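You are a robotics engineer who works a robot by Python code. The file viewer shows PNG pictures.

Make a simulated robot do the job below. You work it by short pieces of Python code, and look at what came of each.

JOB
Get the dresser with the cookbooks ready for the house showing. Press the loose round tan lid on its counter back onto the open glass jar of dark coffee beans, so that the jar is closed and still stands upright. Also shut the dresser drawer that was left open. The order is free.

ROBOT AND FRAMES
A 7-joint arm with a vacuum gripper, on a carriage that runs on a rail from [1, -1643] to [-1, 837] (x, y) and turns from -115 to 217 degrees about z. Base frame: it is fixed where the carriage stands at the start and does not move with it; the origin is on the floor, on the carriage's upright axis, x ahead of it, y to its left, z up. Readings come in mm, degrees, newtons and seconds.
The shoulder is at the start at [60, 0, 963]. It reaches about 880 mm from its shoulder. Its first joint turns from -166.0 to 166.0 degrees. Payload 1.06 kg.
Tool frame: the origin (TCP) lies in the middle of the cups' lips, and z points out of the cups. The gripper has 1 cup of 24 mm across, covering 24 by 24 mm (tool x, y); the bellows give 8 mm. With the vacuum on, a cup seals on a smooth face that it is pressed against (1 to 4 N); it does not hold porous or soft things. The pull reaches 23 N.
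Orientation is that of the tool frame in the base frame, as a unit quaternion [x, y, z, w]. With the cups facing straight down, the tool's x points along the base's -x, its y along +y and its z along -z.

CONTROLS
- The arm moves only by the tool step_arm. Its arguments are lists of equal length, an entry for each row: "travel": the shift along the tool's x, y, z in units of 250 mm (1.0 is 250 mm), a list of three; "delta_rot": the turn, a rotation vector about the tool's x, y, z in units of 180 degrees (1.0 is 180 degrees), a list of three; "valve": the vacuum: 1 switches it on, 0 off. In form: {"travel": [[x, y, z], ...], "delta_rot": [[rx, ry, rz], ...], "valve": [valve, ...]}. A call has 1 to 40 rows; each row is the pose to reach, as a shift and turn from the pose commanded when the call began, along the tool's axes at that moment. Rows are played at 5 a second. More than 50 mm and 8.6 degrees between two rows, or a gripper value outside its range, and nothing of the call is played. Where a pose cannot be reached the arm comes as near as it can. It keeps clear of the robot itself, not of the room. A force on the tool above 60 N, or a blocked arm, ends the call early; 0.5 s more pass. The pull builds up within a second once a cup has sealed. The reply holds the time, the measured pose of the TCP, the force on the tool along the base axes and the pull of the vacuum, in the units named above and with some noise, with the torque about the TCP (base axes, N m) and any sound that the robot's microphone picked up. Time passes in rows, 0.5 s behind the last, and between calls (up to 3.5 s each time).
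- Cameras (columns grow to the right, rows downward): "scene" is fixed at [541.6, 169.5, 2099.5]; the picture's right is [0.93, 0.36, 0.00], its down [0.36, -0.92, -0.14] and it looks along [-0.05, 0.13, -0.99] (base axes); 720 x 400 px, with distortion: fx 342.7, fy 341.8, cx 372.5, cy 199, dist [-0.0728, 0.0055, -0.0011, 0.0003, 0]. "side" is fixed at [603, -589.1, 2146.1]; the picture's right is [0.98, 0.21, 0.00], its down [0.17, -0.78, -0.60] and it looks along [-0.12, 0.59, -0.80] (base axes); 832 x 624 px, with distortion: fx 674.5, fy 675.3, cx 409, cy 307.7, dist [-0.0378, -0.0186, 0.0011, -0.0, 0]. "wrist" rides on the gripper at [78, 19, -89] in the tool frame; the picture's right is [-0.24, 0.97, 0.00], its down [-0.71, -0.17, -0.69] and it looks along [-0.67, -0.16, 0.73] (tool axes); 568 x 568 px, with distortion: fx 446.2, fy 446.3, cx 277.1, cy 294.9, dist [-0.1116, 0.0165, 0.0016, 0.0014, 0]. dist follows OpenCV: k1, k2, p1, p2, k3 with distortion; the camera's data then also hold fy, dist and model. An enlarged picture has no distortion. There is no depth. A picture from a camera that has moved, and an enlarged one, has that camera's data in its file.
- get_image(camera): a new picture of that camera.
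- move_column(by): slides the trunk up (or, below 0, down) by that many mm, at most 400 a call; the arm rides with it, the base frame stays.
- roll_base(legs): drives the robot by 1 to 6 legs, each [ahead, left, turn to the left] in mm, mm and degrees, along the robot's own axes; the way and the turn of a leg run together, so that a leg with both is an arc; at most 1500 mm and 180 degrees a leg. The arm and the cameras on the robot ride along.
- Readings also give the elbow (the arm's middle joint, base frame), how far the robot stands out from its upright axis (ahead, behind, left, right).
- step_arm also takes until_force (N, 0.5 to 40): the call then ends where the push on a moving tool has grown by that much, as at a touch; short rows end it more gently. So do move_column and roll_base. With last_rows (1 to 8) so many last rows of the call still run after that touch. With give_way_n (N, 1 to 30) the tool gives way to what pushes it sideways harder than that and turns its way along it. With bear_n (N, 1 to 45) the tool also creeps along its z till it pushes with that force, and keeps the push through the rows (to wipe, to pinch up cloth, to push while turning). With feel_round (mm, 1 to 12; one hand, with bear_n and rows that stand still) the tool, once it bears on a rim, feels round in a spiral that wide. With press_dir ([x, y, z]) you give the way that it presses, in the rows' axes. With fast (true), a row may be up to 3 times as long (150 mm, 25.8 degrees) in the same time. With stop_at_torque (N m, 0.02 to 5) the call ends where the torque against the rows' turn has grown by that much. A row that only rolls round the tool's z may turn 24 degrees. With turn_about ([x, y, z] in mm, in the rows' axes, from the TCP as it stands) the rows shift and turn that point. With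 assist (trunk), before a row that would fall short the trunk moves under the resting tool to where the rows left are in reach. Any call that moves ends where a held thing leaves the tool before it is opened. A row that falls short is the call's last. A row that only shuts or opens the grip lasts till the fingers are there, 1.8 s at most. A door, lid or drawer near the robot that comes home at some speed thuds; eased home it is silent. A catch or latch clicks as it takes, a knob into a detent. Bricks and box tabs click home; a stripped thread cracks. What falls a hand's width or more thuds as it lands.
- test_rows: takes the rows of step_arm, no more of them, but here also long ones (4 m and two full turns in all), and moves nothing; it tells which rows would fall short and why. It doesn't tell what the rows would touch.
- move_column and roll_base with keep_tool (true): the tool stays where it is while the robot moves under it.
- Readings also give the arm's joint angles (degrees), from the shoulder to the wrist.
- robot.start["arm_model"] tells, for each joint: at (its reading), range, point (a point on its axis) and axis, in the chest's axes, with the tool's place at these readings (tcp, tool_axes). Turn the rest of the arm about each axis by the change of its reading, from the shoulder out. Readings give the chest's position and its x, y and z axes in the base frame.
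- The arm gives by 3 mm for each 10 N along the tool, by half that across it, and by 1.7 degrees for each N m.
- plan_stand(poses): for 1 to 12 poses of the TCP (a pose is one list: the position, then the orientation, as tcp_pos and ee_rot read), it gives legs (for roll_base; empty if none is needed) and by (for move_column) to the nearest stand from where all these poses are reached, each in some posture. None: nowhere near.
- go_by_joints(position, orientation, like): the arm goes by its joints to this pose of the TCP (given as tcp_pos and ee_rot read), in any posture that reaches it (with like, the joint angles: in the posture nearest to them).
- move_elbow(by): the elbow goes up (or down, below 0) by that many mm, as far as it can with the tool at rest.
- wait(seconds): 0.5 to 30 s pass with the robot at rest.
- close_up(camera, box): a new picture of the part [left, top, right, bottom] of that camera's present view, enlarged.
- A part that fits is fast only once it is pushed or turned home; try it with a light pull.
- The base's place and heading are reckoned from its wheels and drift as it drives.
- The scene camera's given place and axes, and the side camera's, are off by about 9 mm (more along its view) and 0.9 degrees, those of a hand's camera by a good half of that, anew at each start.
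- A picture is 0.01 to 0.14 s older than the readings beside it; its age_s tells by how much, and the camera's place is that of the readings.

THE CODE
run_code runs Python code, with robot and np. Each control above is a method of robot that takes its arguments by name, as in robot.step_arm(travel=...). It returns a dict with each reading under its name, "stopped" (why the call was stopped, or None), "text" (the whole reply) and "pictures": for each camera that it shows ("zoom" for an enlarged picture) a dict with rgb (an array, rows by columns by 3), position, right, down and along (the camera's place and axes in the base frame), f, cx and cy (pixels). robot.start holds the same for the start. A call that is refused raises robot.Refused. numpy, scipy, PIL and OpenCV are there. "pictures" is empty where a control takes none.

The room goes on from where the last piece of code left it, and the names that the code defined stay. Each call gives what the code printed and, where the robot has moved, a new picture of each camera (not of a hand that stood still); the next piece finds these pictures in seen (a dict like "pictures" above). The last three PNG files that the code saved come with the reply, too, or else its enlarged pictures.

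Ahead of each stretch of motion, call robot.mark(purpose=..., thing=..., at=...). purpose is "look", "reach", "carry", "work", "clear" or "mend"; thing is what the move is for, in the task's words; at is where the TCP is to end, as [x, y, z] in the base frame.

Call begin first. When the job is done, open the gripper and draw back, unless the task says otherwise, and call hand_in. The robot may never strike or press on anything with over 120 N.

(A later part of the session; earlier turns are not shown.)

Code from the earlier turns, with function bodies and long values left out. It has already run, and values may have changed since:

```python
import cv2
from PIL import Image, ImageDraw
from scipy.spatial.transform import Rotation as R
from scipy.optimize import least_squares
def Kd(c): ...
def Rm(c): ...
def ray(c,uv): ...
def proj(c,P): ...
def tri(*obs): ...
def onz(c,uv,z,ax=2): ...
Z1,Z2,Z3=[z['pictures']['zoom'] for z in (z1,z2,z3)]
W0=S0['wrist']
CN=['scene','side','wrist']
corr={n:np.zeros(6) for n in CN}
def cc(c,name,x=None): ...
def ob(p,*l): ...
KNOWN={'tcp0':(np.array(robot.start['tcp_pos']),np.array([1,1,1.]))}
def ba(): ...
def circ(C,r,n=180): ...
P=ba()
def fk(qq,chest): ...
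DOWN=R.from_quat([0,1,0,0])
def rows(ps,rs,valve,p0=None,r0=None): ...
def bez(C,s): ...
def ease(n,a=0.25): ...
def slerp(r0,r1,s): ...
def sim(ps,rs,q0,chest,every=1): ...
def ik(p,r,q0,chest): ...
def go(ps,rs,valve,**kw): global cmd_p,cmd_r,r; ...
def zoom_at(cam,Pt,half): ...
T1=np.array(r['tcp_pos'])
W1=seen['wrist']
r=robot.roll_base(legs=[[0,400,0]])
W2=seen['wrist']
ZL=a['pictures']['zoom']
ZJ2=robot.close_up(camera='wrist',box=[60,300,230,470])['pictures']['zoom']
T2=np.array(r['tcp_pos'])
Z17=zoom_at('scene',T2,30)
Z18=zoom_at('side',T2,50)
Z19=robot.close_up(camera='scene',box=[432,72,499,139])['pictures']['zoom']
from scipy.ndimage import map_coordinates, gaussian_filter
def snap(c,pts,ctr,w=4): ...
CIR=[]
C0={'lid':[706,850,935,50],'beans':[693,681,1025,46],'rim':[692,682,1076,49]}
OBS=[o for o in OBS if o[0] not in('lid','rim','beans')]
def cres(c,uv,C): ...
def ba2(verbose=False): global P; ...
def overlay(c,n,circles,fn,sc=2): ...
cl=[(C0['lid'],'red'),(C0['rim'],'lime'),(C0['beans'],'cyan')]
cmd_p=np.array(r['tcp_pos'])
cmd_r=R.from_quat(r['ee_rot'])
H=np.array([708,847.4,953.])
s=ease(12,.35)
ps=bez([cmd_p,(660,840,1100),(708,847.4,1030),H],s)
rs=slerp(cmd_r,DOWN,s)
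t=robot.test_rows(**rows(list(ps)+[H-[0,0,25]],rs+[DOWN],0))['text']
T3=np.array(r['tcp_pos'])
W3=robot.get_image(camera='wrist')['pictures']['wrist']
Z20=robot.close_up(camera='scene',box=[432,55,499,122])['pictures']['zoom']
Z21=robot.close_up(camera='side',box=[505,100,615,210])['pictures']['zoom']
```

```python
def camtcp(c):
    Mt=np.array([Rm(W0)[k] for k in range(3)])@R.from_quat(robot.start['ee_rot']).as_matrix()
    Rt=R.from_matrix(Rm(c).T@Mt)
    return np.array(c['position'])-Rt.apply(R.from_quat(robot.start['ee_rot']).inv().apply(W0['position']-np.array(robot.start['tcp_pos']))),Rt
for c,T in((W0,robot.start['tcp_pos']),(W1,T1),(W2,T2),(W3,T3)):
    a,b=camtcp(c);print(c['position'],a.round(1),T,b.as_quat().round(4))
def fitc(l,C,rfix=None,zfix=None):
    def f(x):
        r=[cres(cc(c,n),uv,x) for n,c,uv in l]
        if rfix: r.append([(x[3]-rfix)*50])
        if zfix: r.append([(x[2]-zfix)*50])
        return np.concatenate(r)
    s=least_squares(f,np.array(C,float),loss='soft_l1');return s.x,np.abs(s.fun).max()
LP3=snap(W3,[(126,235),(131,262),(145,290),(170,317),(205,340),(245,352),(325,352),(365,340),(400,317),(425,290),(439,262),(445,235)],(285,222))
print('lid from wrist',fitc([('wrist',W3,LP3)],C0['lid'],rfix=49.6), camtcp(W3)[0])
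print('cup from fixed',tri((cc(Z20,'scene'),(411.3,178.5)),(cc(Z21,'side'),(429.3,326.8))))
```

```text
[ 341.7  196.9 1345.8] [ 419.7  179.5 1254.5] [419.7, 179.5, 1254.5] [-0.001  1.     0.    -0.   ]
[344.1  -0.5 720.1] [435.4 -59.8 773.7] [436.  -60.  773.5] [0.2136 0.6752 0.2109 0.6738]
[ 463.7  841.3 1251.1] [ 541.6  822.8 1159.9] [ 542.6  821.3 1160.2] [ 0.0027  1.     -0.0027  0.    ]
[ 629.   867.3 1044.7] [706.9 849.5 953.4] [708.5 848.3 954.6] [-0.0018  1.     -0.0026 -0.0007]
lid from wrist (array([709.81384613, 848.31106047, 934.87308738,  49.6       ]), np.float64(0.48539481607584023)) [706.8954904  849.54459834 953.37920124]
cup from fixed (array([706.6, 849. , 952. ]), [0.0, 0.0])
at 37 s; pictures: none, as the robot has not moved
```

```python
d=np.array([2.0,-1.3,0])
zs=[4,8,11,13,15,17,19,21,23,25]
ps=[cmd_p+d*min(1,z/8)-[0,0,z] for z in zs]
GP=cmd_p+d
go(ps,[DOWN]*len(ps),1,until_force=3)
W4=robot.get_image(camera='wrist');print(W4['text']);W4=W4['pictures']['wrist']
print(camtcp(W4)[0])
```

```text
t: 38.6
tcp_pos: [710.4, 847.8, 938.9]
ee_rot: [-0.002, 1.0, -0.002, -0.001]
force: [-0.5, 0.0, 1.3]
ft_torque: [0.02, -0.02, 0.0]
pull: 22.7
joint angles: [-9.0, 70.1, -6.0, 45.1, 6.0, 65.2, 4.3]
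elbow: [381.3, 819.7, 1248.6]
joints allow a turn about the tool's z of: [180.0, -190.0]
trunk travel left (down, up): [-579.0, 11.0]
robot x, y, heading: [0.8, 772.0, -0.1]
stands out: [753.0, 223.0, 275.0, 2625.0]
chest position: [-0.8, 772.0, 1173.0]
chest axes: [[1.0, 0.0008, 0.0], [-0.0008, 1.0, 0.0], [0.0, 0.0, 1.0]]
stopped in row 8: the force on the tool changed by as much as was asked; the commanded pose now lies on the row's line, as far along as the tool got
stopped: stopped in row 8: the force on the tool changed by as much as was asked; the commanded pose now lies on the row's line, as far along as the tool got
taken
[708.28276815 848.866921   936.8402705 ]
at 39 s; pictures: scene, wrist, side
```

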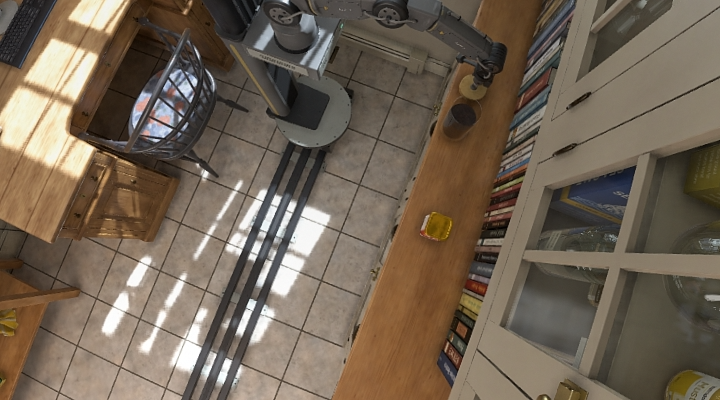

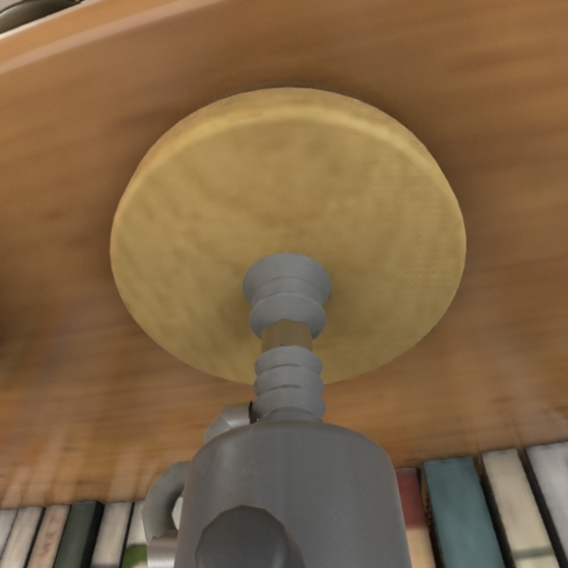

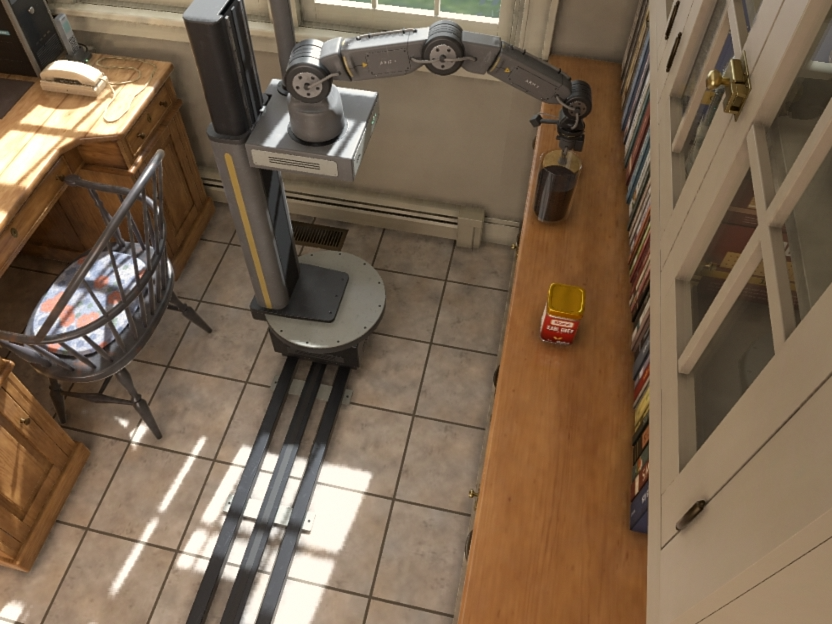

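```python
cmd_p=np.array([708.,847.4,937.]);cmd_r=DOWN   # bookkeeping: lid centre in the cameras' frame
G0=cmd_p.copy();G0read=np.array(r['tcp_pos'])
s=ease(18,.3)
ps=G0+bez([(0,0,0),(0,0,140),(0,10,225),(-6,-60,195),(-14.6,-164.5,200),(-14.6,-164.5,173)],s)
for p in ps: print(p.round(), 'gap',round(np.linalg.norm(p[:2]-C0['rim'][:2])-100),'over rim',round(p[2]-23-1075.5))
ok=all((np.linalg.norm(p[:2]-C0['rim'][:2])-100>15) or (p[2]-23-1075.5>10) for p in ps)
t=robot.test_rows(**rows(ps,[DOWN]*len(ps),1))['text'];print(t,ok)
assert ok and 'every row is in reach' in t
robot.mark(purpose='carry',thing='round tan lid',at=[693.4,682.9,1095])
go(ps,[DOWN]*len(ps),1)
W5=robot.get_image(camera='wrist')['pictures']['wrist'];T5=camtcp(W5)[0];print(T5)
Z22=robot.close_up(camera='scene',box=[432,72,499,139])['pictures']['zoom']
Z23=robot.close_up(camera='side',box=[505,105,615,215])['pictures']['zoom']
LH=np.r_[cmd_p[:2],cmd_p[2]-1.3,49.6]
cl=[(LH,'red'),(C0['rim'],'lime'),(C0['beans'],'cyan')]
overlay(W5,'wrist',cl,'o1.png');overlay(Z22,'scene',cl,'o2.png');overlay(Z23,'side',cl,'o3.png')
```

```text
[708. 847. 940.] gap 65 over rim -158
[708. 847. 950.] gap 65 over rim -148
[708. 848. 966.] gap 65 over rim -132
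[708. 848. 986.] gap 65 over rim -112
[ 708.  847. 1009.] gap 65 over rim -89
[ 708.  847. 1033.] gap 65 over rim -66
[ 708.  845. 1056.] gap 62 over rim -42
[ 707.  840. 1080.] gap 58 over rim -19
[ 706.  831. 1102.] gap 49 over rim 3
[ 705.  816. 1119.] gap 33 over rim 21
[ 703.  794. 1129.] gap 12 over rim 30
[ 701.  771. 1132.] gap -11 over rim 34
[ 699.  748. 1132.] gap -35 over rim 34
[ 697.  725. 1130.] gap -58 over rim 31
[ 695.  705. 1126.] gap -77 over rim 27
[ 694.  691. 1120.] gap -92 over rim 22
[ 693.  684. 1113.] gap -99 over rim 15
[ 693.  683. 1110.] gap -100 over rim 12
every row is in reach True
t: 42.5
tcp_pos: [693.1, 682.9, 1111.0]
ee_rot: [-0.002, 1.0, -0.002, -0.001]
force: [-0.5, -0.7, -0.2]
ft_torque: [-0.01, -0.02, 0.0]
pull: 23.4
joint angles: [5.4, 55.0, -6.5, 44.8, 5.1, 80.4, -10.1]
elbow: [350.4, 738.0, 1333.1]
joints allow a turn about the tool's z of: [190.0, -170.0]
trunk travel left (down, up): [-579.0, 11.0]
robot x, y, heading: [0.8, 772.0, -0.1]
stands out: [739.0, 223.0, 275.0, 2625.0]
chest position: [-0.7, 772.0, 1173.0]
chest axes: [[1.0, 0.0008, 0.0], [-0.0008, 1.0, 0.0], [0.0, 0.0, 1.0]]
stopped: None
[ 694.12000047  683.50134298 1110.47452622]
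at 43 s; pictures: scene, wrist, side, o1.png, o2.png, o3.png
```

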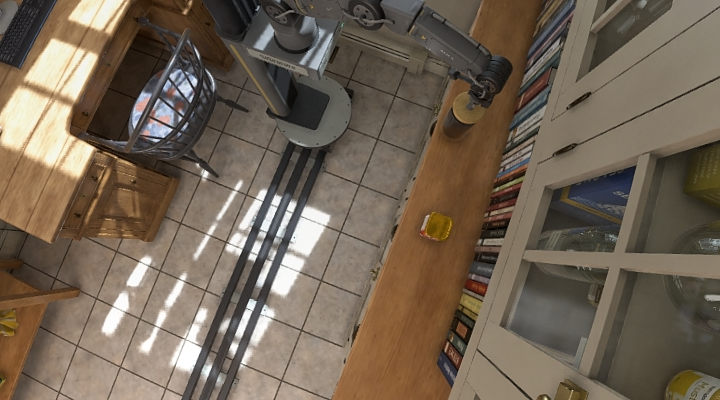

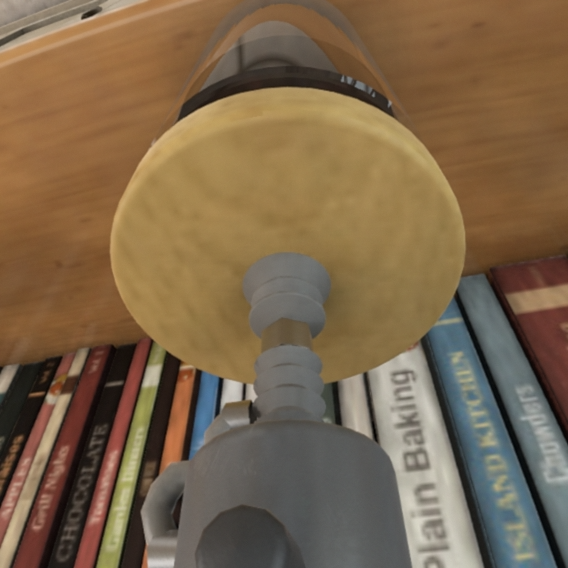

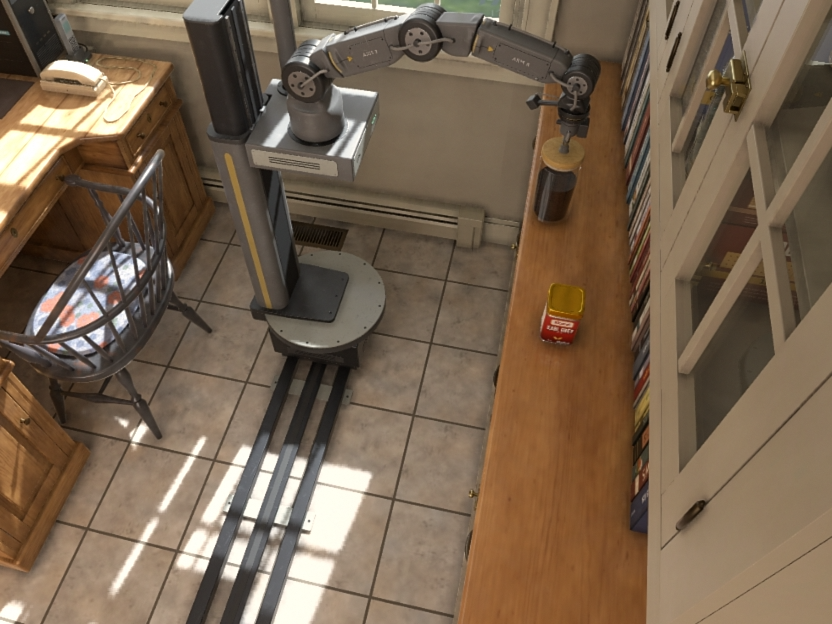

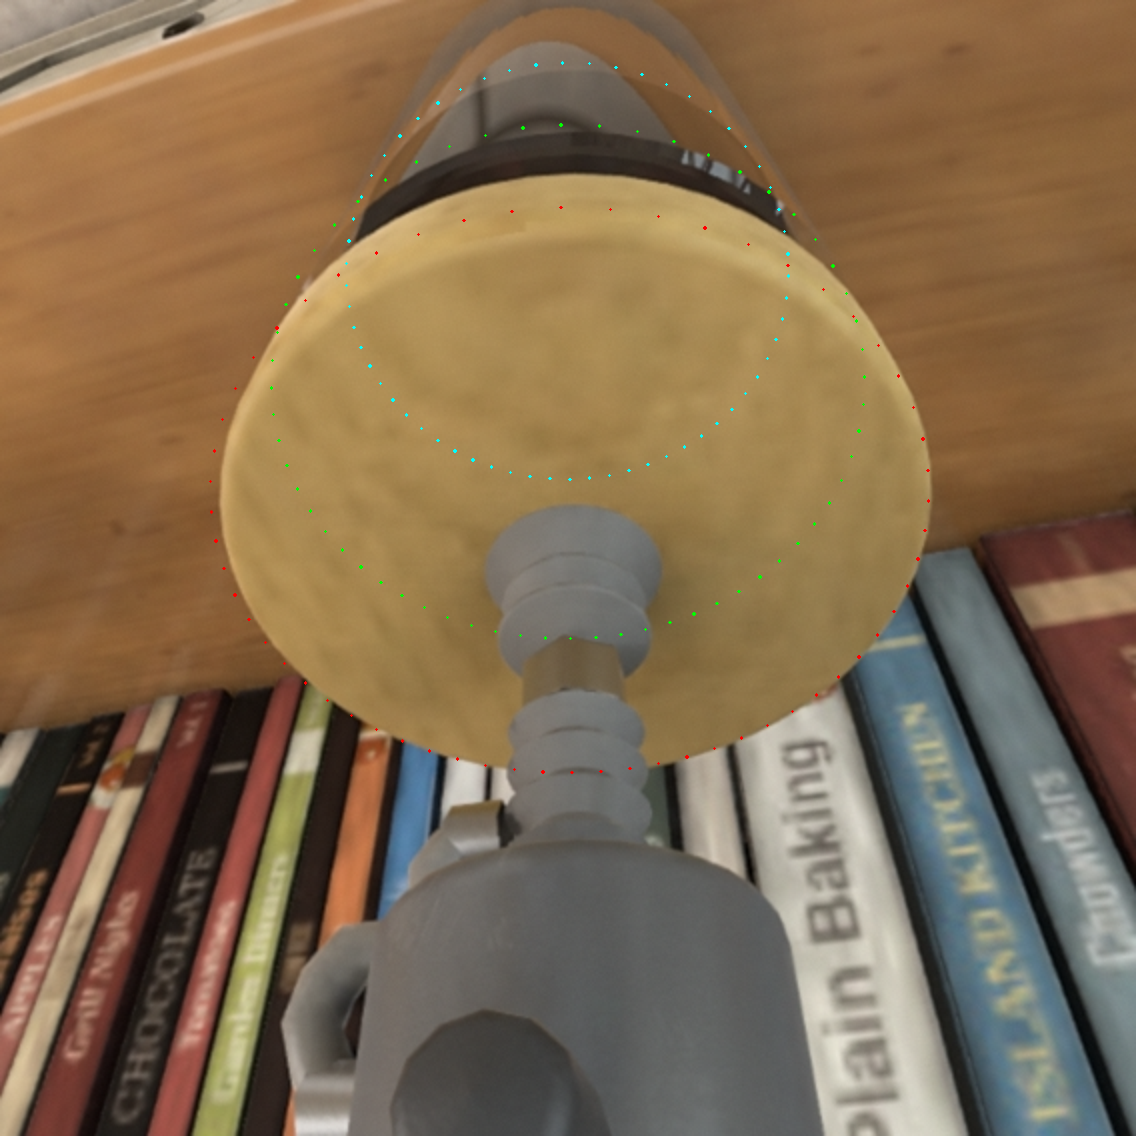

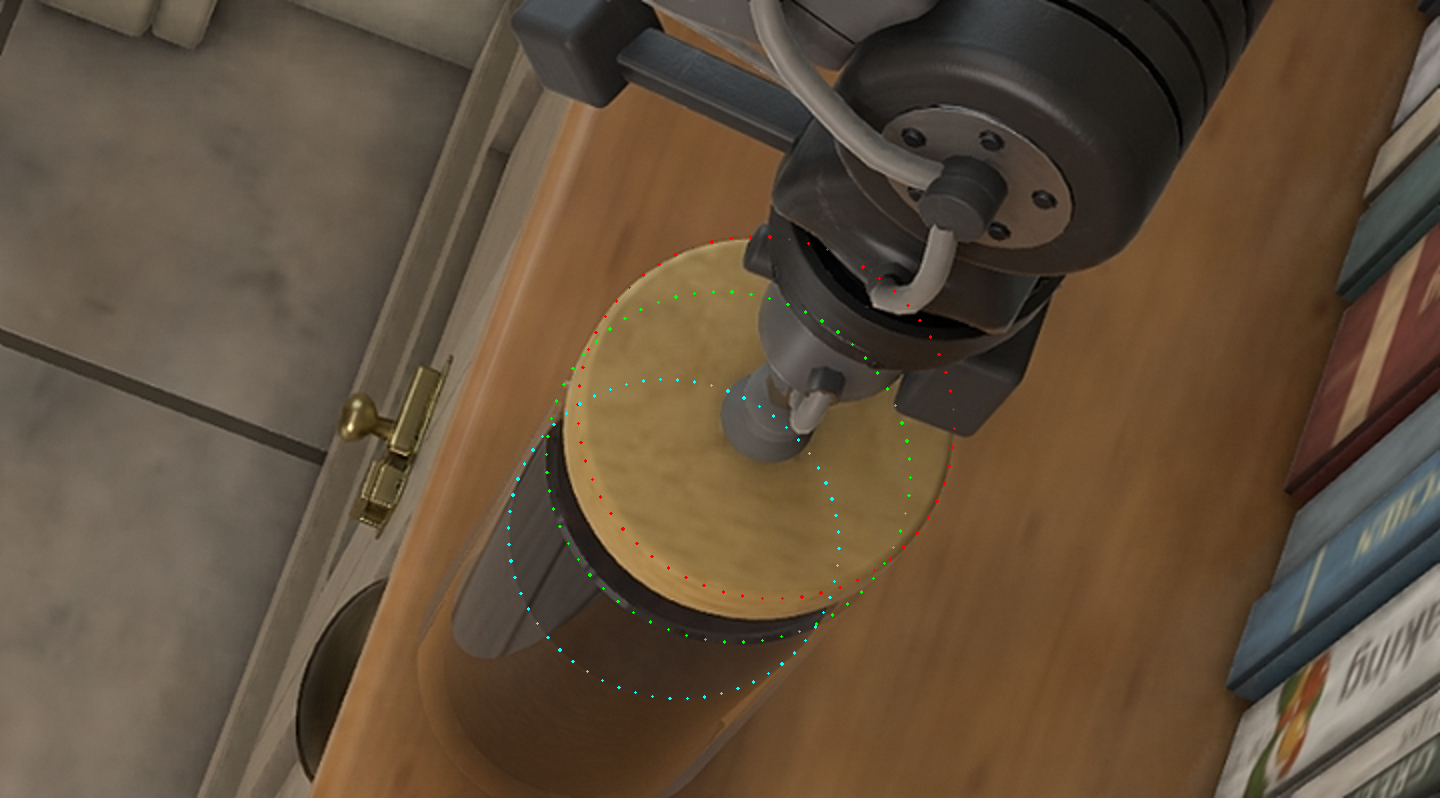

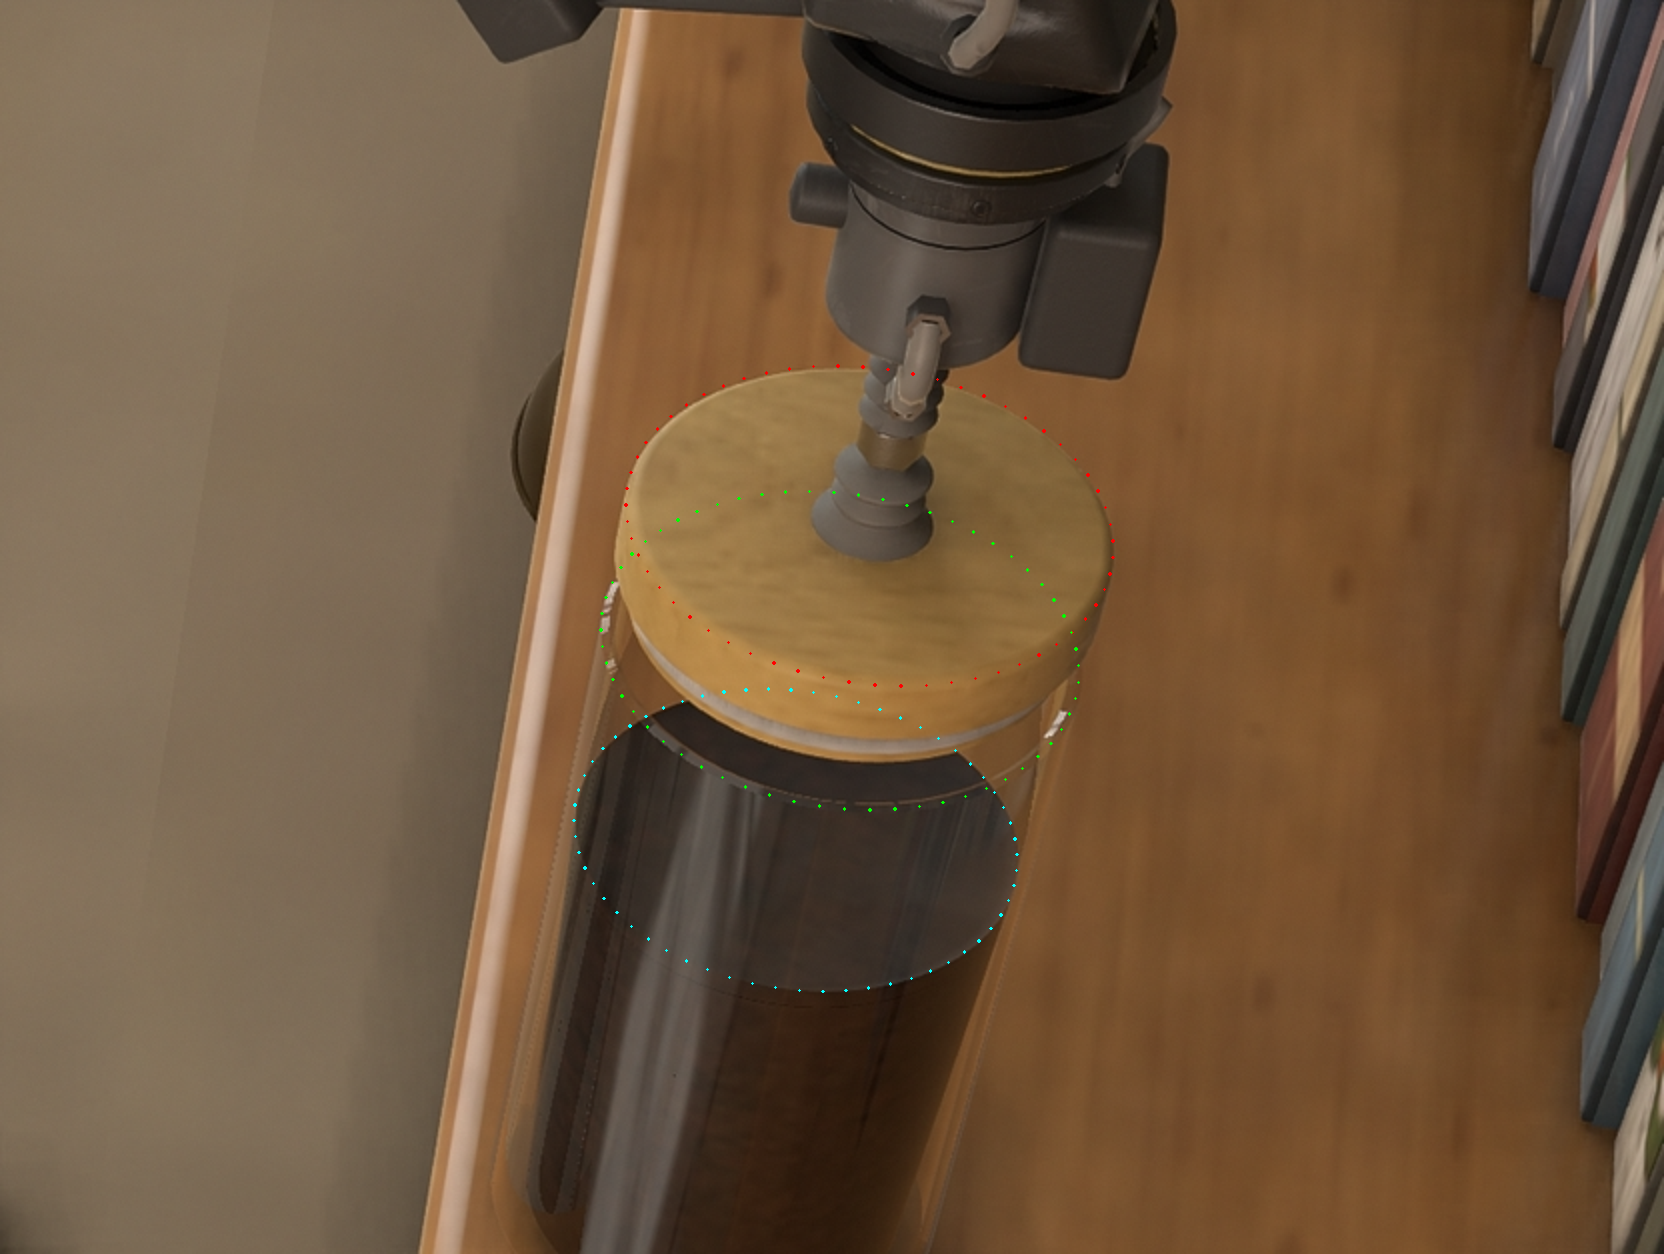

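```python
def autoedge(c,n,C,angs,w=5):
    a=np.radians(angs);X=np.c_[C[0]+C[3]*np.cos(a),C[1]+C[3]*np.sin(a),C[2]+0*a]
    q=proj(cc(c,n),X);return snap(c,q,proj(cc(c,n),C[:3])[0],w)
e1=autoedge(Z23,'side',LH,[10,20,30,40,50,60,70,105,115,125,135,145,155,165,175],3)
e2=autoedge(Z22,'scene',LH,[120,130,140,150,160,-10,0,10],3)
e3=snap(W5,[(111,262),(118,290),(135,320),(165,349),(200,368),(240,381),(335,381),(375,368),(410,348),(440,318),(458,286),(465,255)],(288,245))
print('fixed only',fitc([('side',Z23,e1),('scene',Z22,e2)],LH,rfix=49.6))
print('fixed, z known',fitc([('side',Z23,e1),('scene',Z22,e2)],LH,rfix=49.6,zfix=1108.5))
print('wrist lid',fitc([('wrist',W5,e3)],LH,rfix=49.6))
e4=snap(W5,[(188,102),(200,91),(220,80),(245,71),(280,65.5),(305,67),(330,71),(375,90),(385,97)],(285,190),2.5)
print('wrist rim',fitc([('wrist',W5,e4)],C0['rim'],rfix=49.6,zfix=1075.5))
e5=snap(W5,[(200,76),(215,59),(250,40),(280,34.5),(320,41),(340,50),(360,65)],(285,135),2.5)
print('wrist beans',fitc([('wrist',W5,e5)],C0['beans'],rfix=47.1,zfix=1022.6))
```

```text
fixed only (array([ 693.33672456,  683.04823241, 1107.91926255,   49.59867875]), np.float64(2.1755476943228533))
fixed, z known (array([ 693.22669649,  682.41099272, 1108.49936904,   49.59840244]), np.float64(2.135162145506337))
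wrist lid (array([ 694.92613253,  683.43141936, 1108.03050303,   49.6       ]), np.float64(2.667371589381604))
wrist rim (array([ 694.55264179,  683.72983642, 1075.49999937,   49.59999837]), np.float64(2.460728750025519))
wrist beans (array([ 694.96285513,  683.53926261, 1022.59999054,   47.09996368]), np.float64(0.3748167844057826))
at 43 s; pictures: none, as the robot has not moved
```

```python
robot.mark(purpose='work',thing='round tan lid onto the glass jar',at=[693.4,682.9,1080])
HOV=cmd_p.copy()
zs=[3,7,10]+list(range(12,40,2))
go([HOV-[0,0,z] for z in zs],[DOWN]*len(zs),1,until_force=10)
def look():
    global Z23,Z22,LHn
    Z23=robot.close_up(camera='side',box=[505,115,615,225])['pictures']['zoom']
    Z22=robot.close_up(camera='scene',box=[432,72,499,139])['pictures']['zoom']
    cl=[(C0['rim'],'lime'),(C0['beans'],'cyan')]
    overlay(Z23,'side',cl,'o3.png');overlay(Z22,'scene',cl,'o2.png')
look()
```

```text
t: 45.2
tcp_pos: [695.6, 682.3, 1093.8]
ee_rot: [-0.002, 1.0, -0.002, -0.001]
force: [-2.5, -1.1, -0.8]
ft_torque: [0.02, 0.03, -0.01]
pull: 23.3
joint angles: [5.4, 55.8, -6.3, 46.4, 5.1, 78.1, -10.2]
elbow: [353.8, 741.6, 1326.3]
joints allow a turn about the tool's z of: [190.0, -170.0]
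trunk travel left (down, up): [-579.0, 11.0]
robot x, y, heading: [0.8, 772.0, -0.1]
stands out: [740.0, 223.0, 275.0, 2625.0]
chest position: [-0.9, 771.9, 1173.0]
chest axes: [[1.0, 0.0007, 0.0002], [-0.0007, 1.0, 0.0001], [-0.0002, -0.0001, 1.0]]
heard: snap
stopped in row 11: the force on the tool changed by as much as was asked; the commanded pose now lies on the row's line, as far along as the tool got
stopped: stopped in row 11: the force on the tool changed by as much as was asked; the commanded pose now lies on the row's line, as far along as the tool got
at 45 s; pictures: scene, wrist, side, o3.png, o2.png
```

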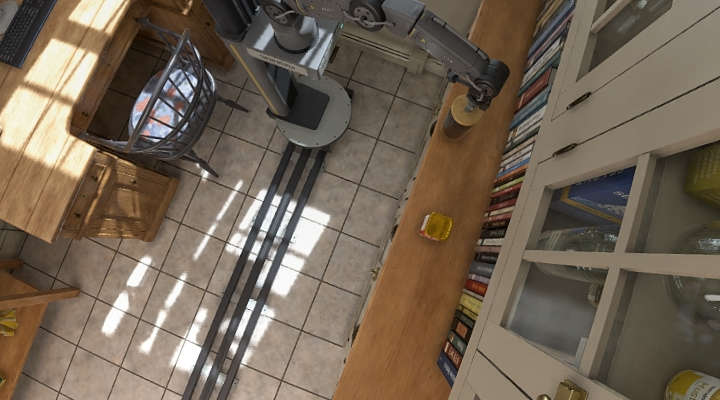

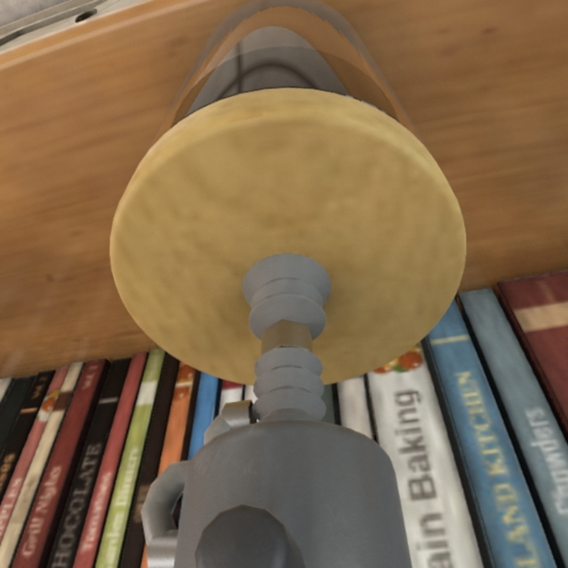

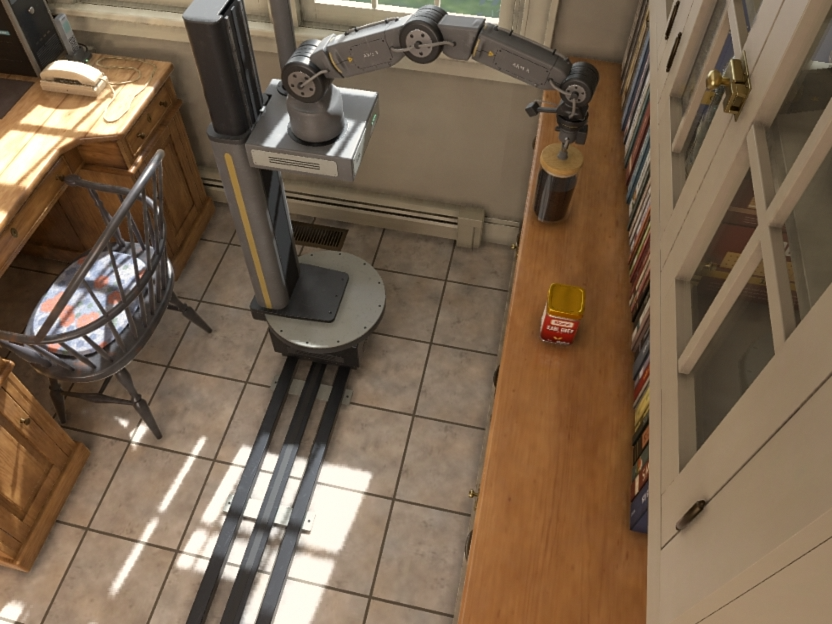

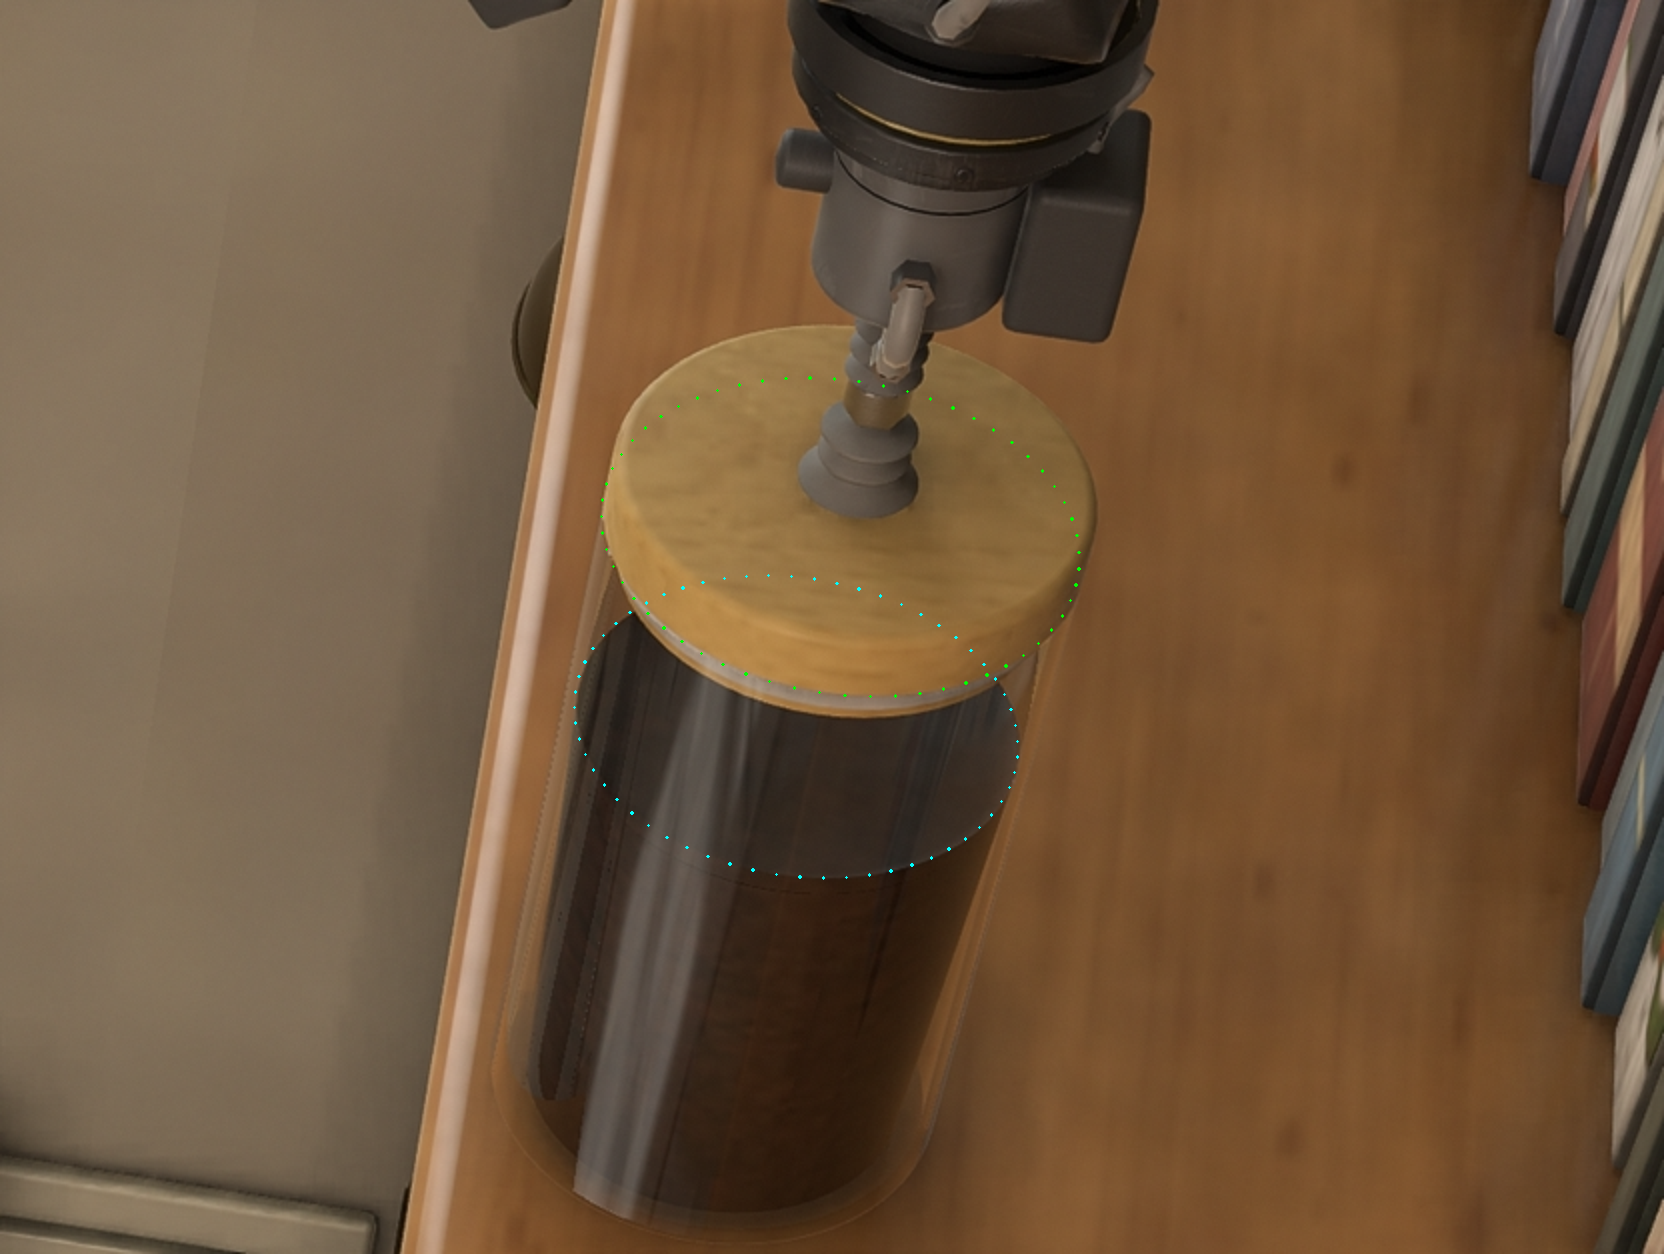

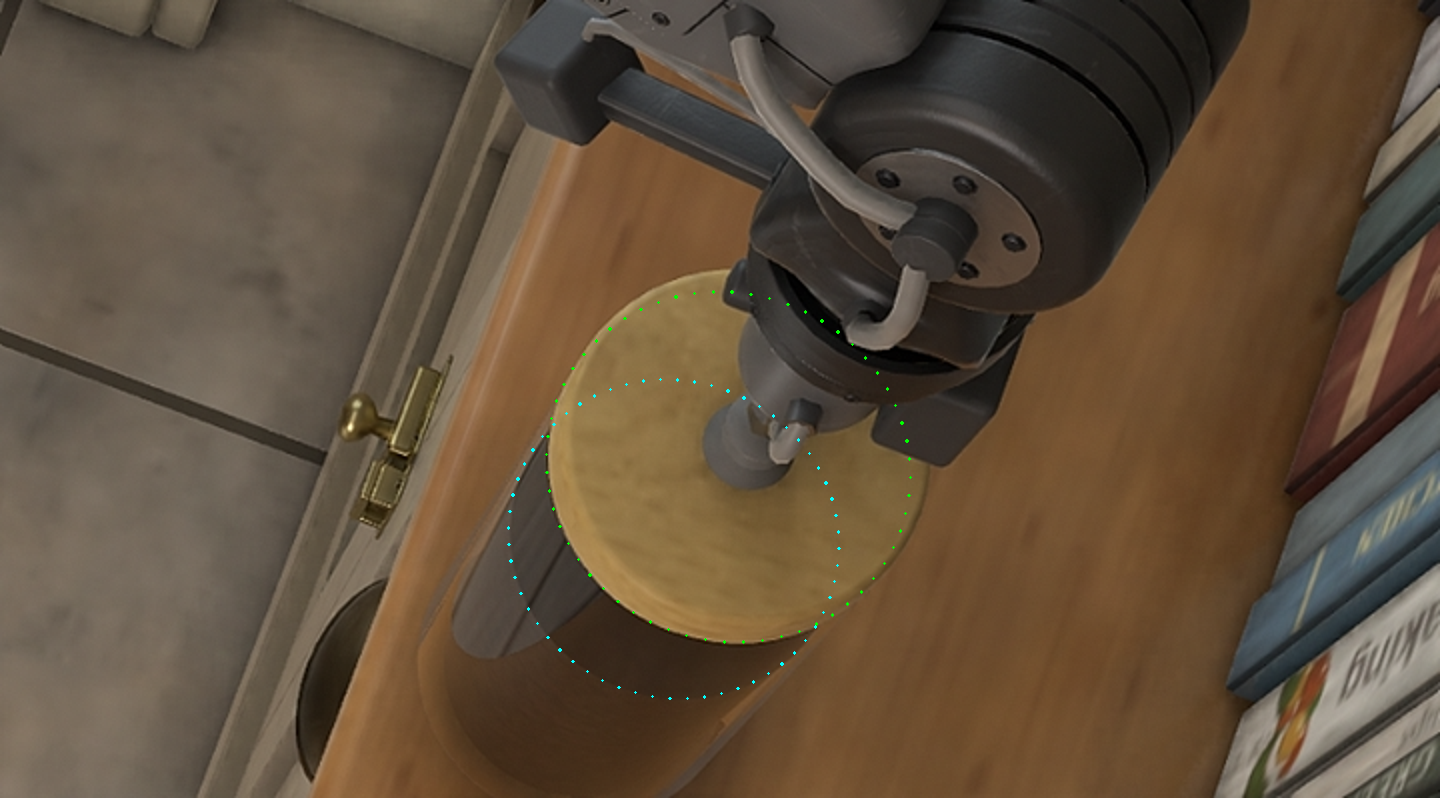

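```python
cmd_p=np.r_[HOV[:2],1092.5];cmd_r=DOWN
SEAT=cmd_p.copy()
def lidz():
    C=np.r_[C0['rim'][:2],1090.5,49.6]
    e1=autoedge(Z23,'side',C,[10,20,30,40,50,60,70,105,115,125,135,145,155,165],4)
    s=least_squares(lambda x:cres(cc(Z23,'side'),e1,[x[0],C[1],x[1],49.6]),[C[0],C[2]],loss='soft_l1')
    B=C0['beans'];e=autoedge(Z23,'side',B,[-70,-60,-50,-40,-30,-20,-10,0,10,20,30],4)
    s2=least_squares(lambda x:cres(cc(Z23,'side'),e,[x[0],B[1],x[1],B[3]]),[B[0],B[2]],loss='soft_l1')
    return s.x.round(2),s2.x.round(2)
print('before',lidz())
ps=[SEAT+[0,0,z] for z in (.6,1.2,1.8,1.8,1.8,1.8)]
go(ps,[DOWN]*len(ps),1)
look();print('after',lidz())
```

```text
before (array([ 693.69, 1089.51]), array([ 693.85, 1022.76]))
t: 46.5
tcp_pos: [695.2, 682.6, 1093.7]
ee_rot: [-0.002, 1.0, -0.002, -0.001]
force: [-1.2, -0.1, -4.1]
mean force: [-1.06, -0.04, -4.61]
ft_torque: [0.03, -0.01, -0.01]
pull: 22.3
joint angles: [5.4, 55.6, -6.3, 46.7, 5.1, 78.0, -10.2]
elbow: [351.4, 742.4, 1328.2]
joints allow a turn about the tool's z of: [190.0, -170.0]
trunk travel left (down, up): [-579.0, 11.0]
robot x, y, heading: [0.8, 772.0, -0.1]
stands out: [740.0, 223.0, 275.0, 2625.0]
chest position: [-0.6, 771.9, 1173.0]
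chest axes: [[1.0, 0.0008, -0.0002], [-0.0008, 1.0, 0.0], [0.0002, 0.0, 1.0]]
stopped: None
after (array([ 693.67, 1089.47]), array([ 693.72, 1022.58]))
at 47 s; pictures: scene, wrist, side, o3.png, o2.png
```

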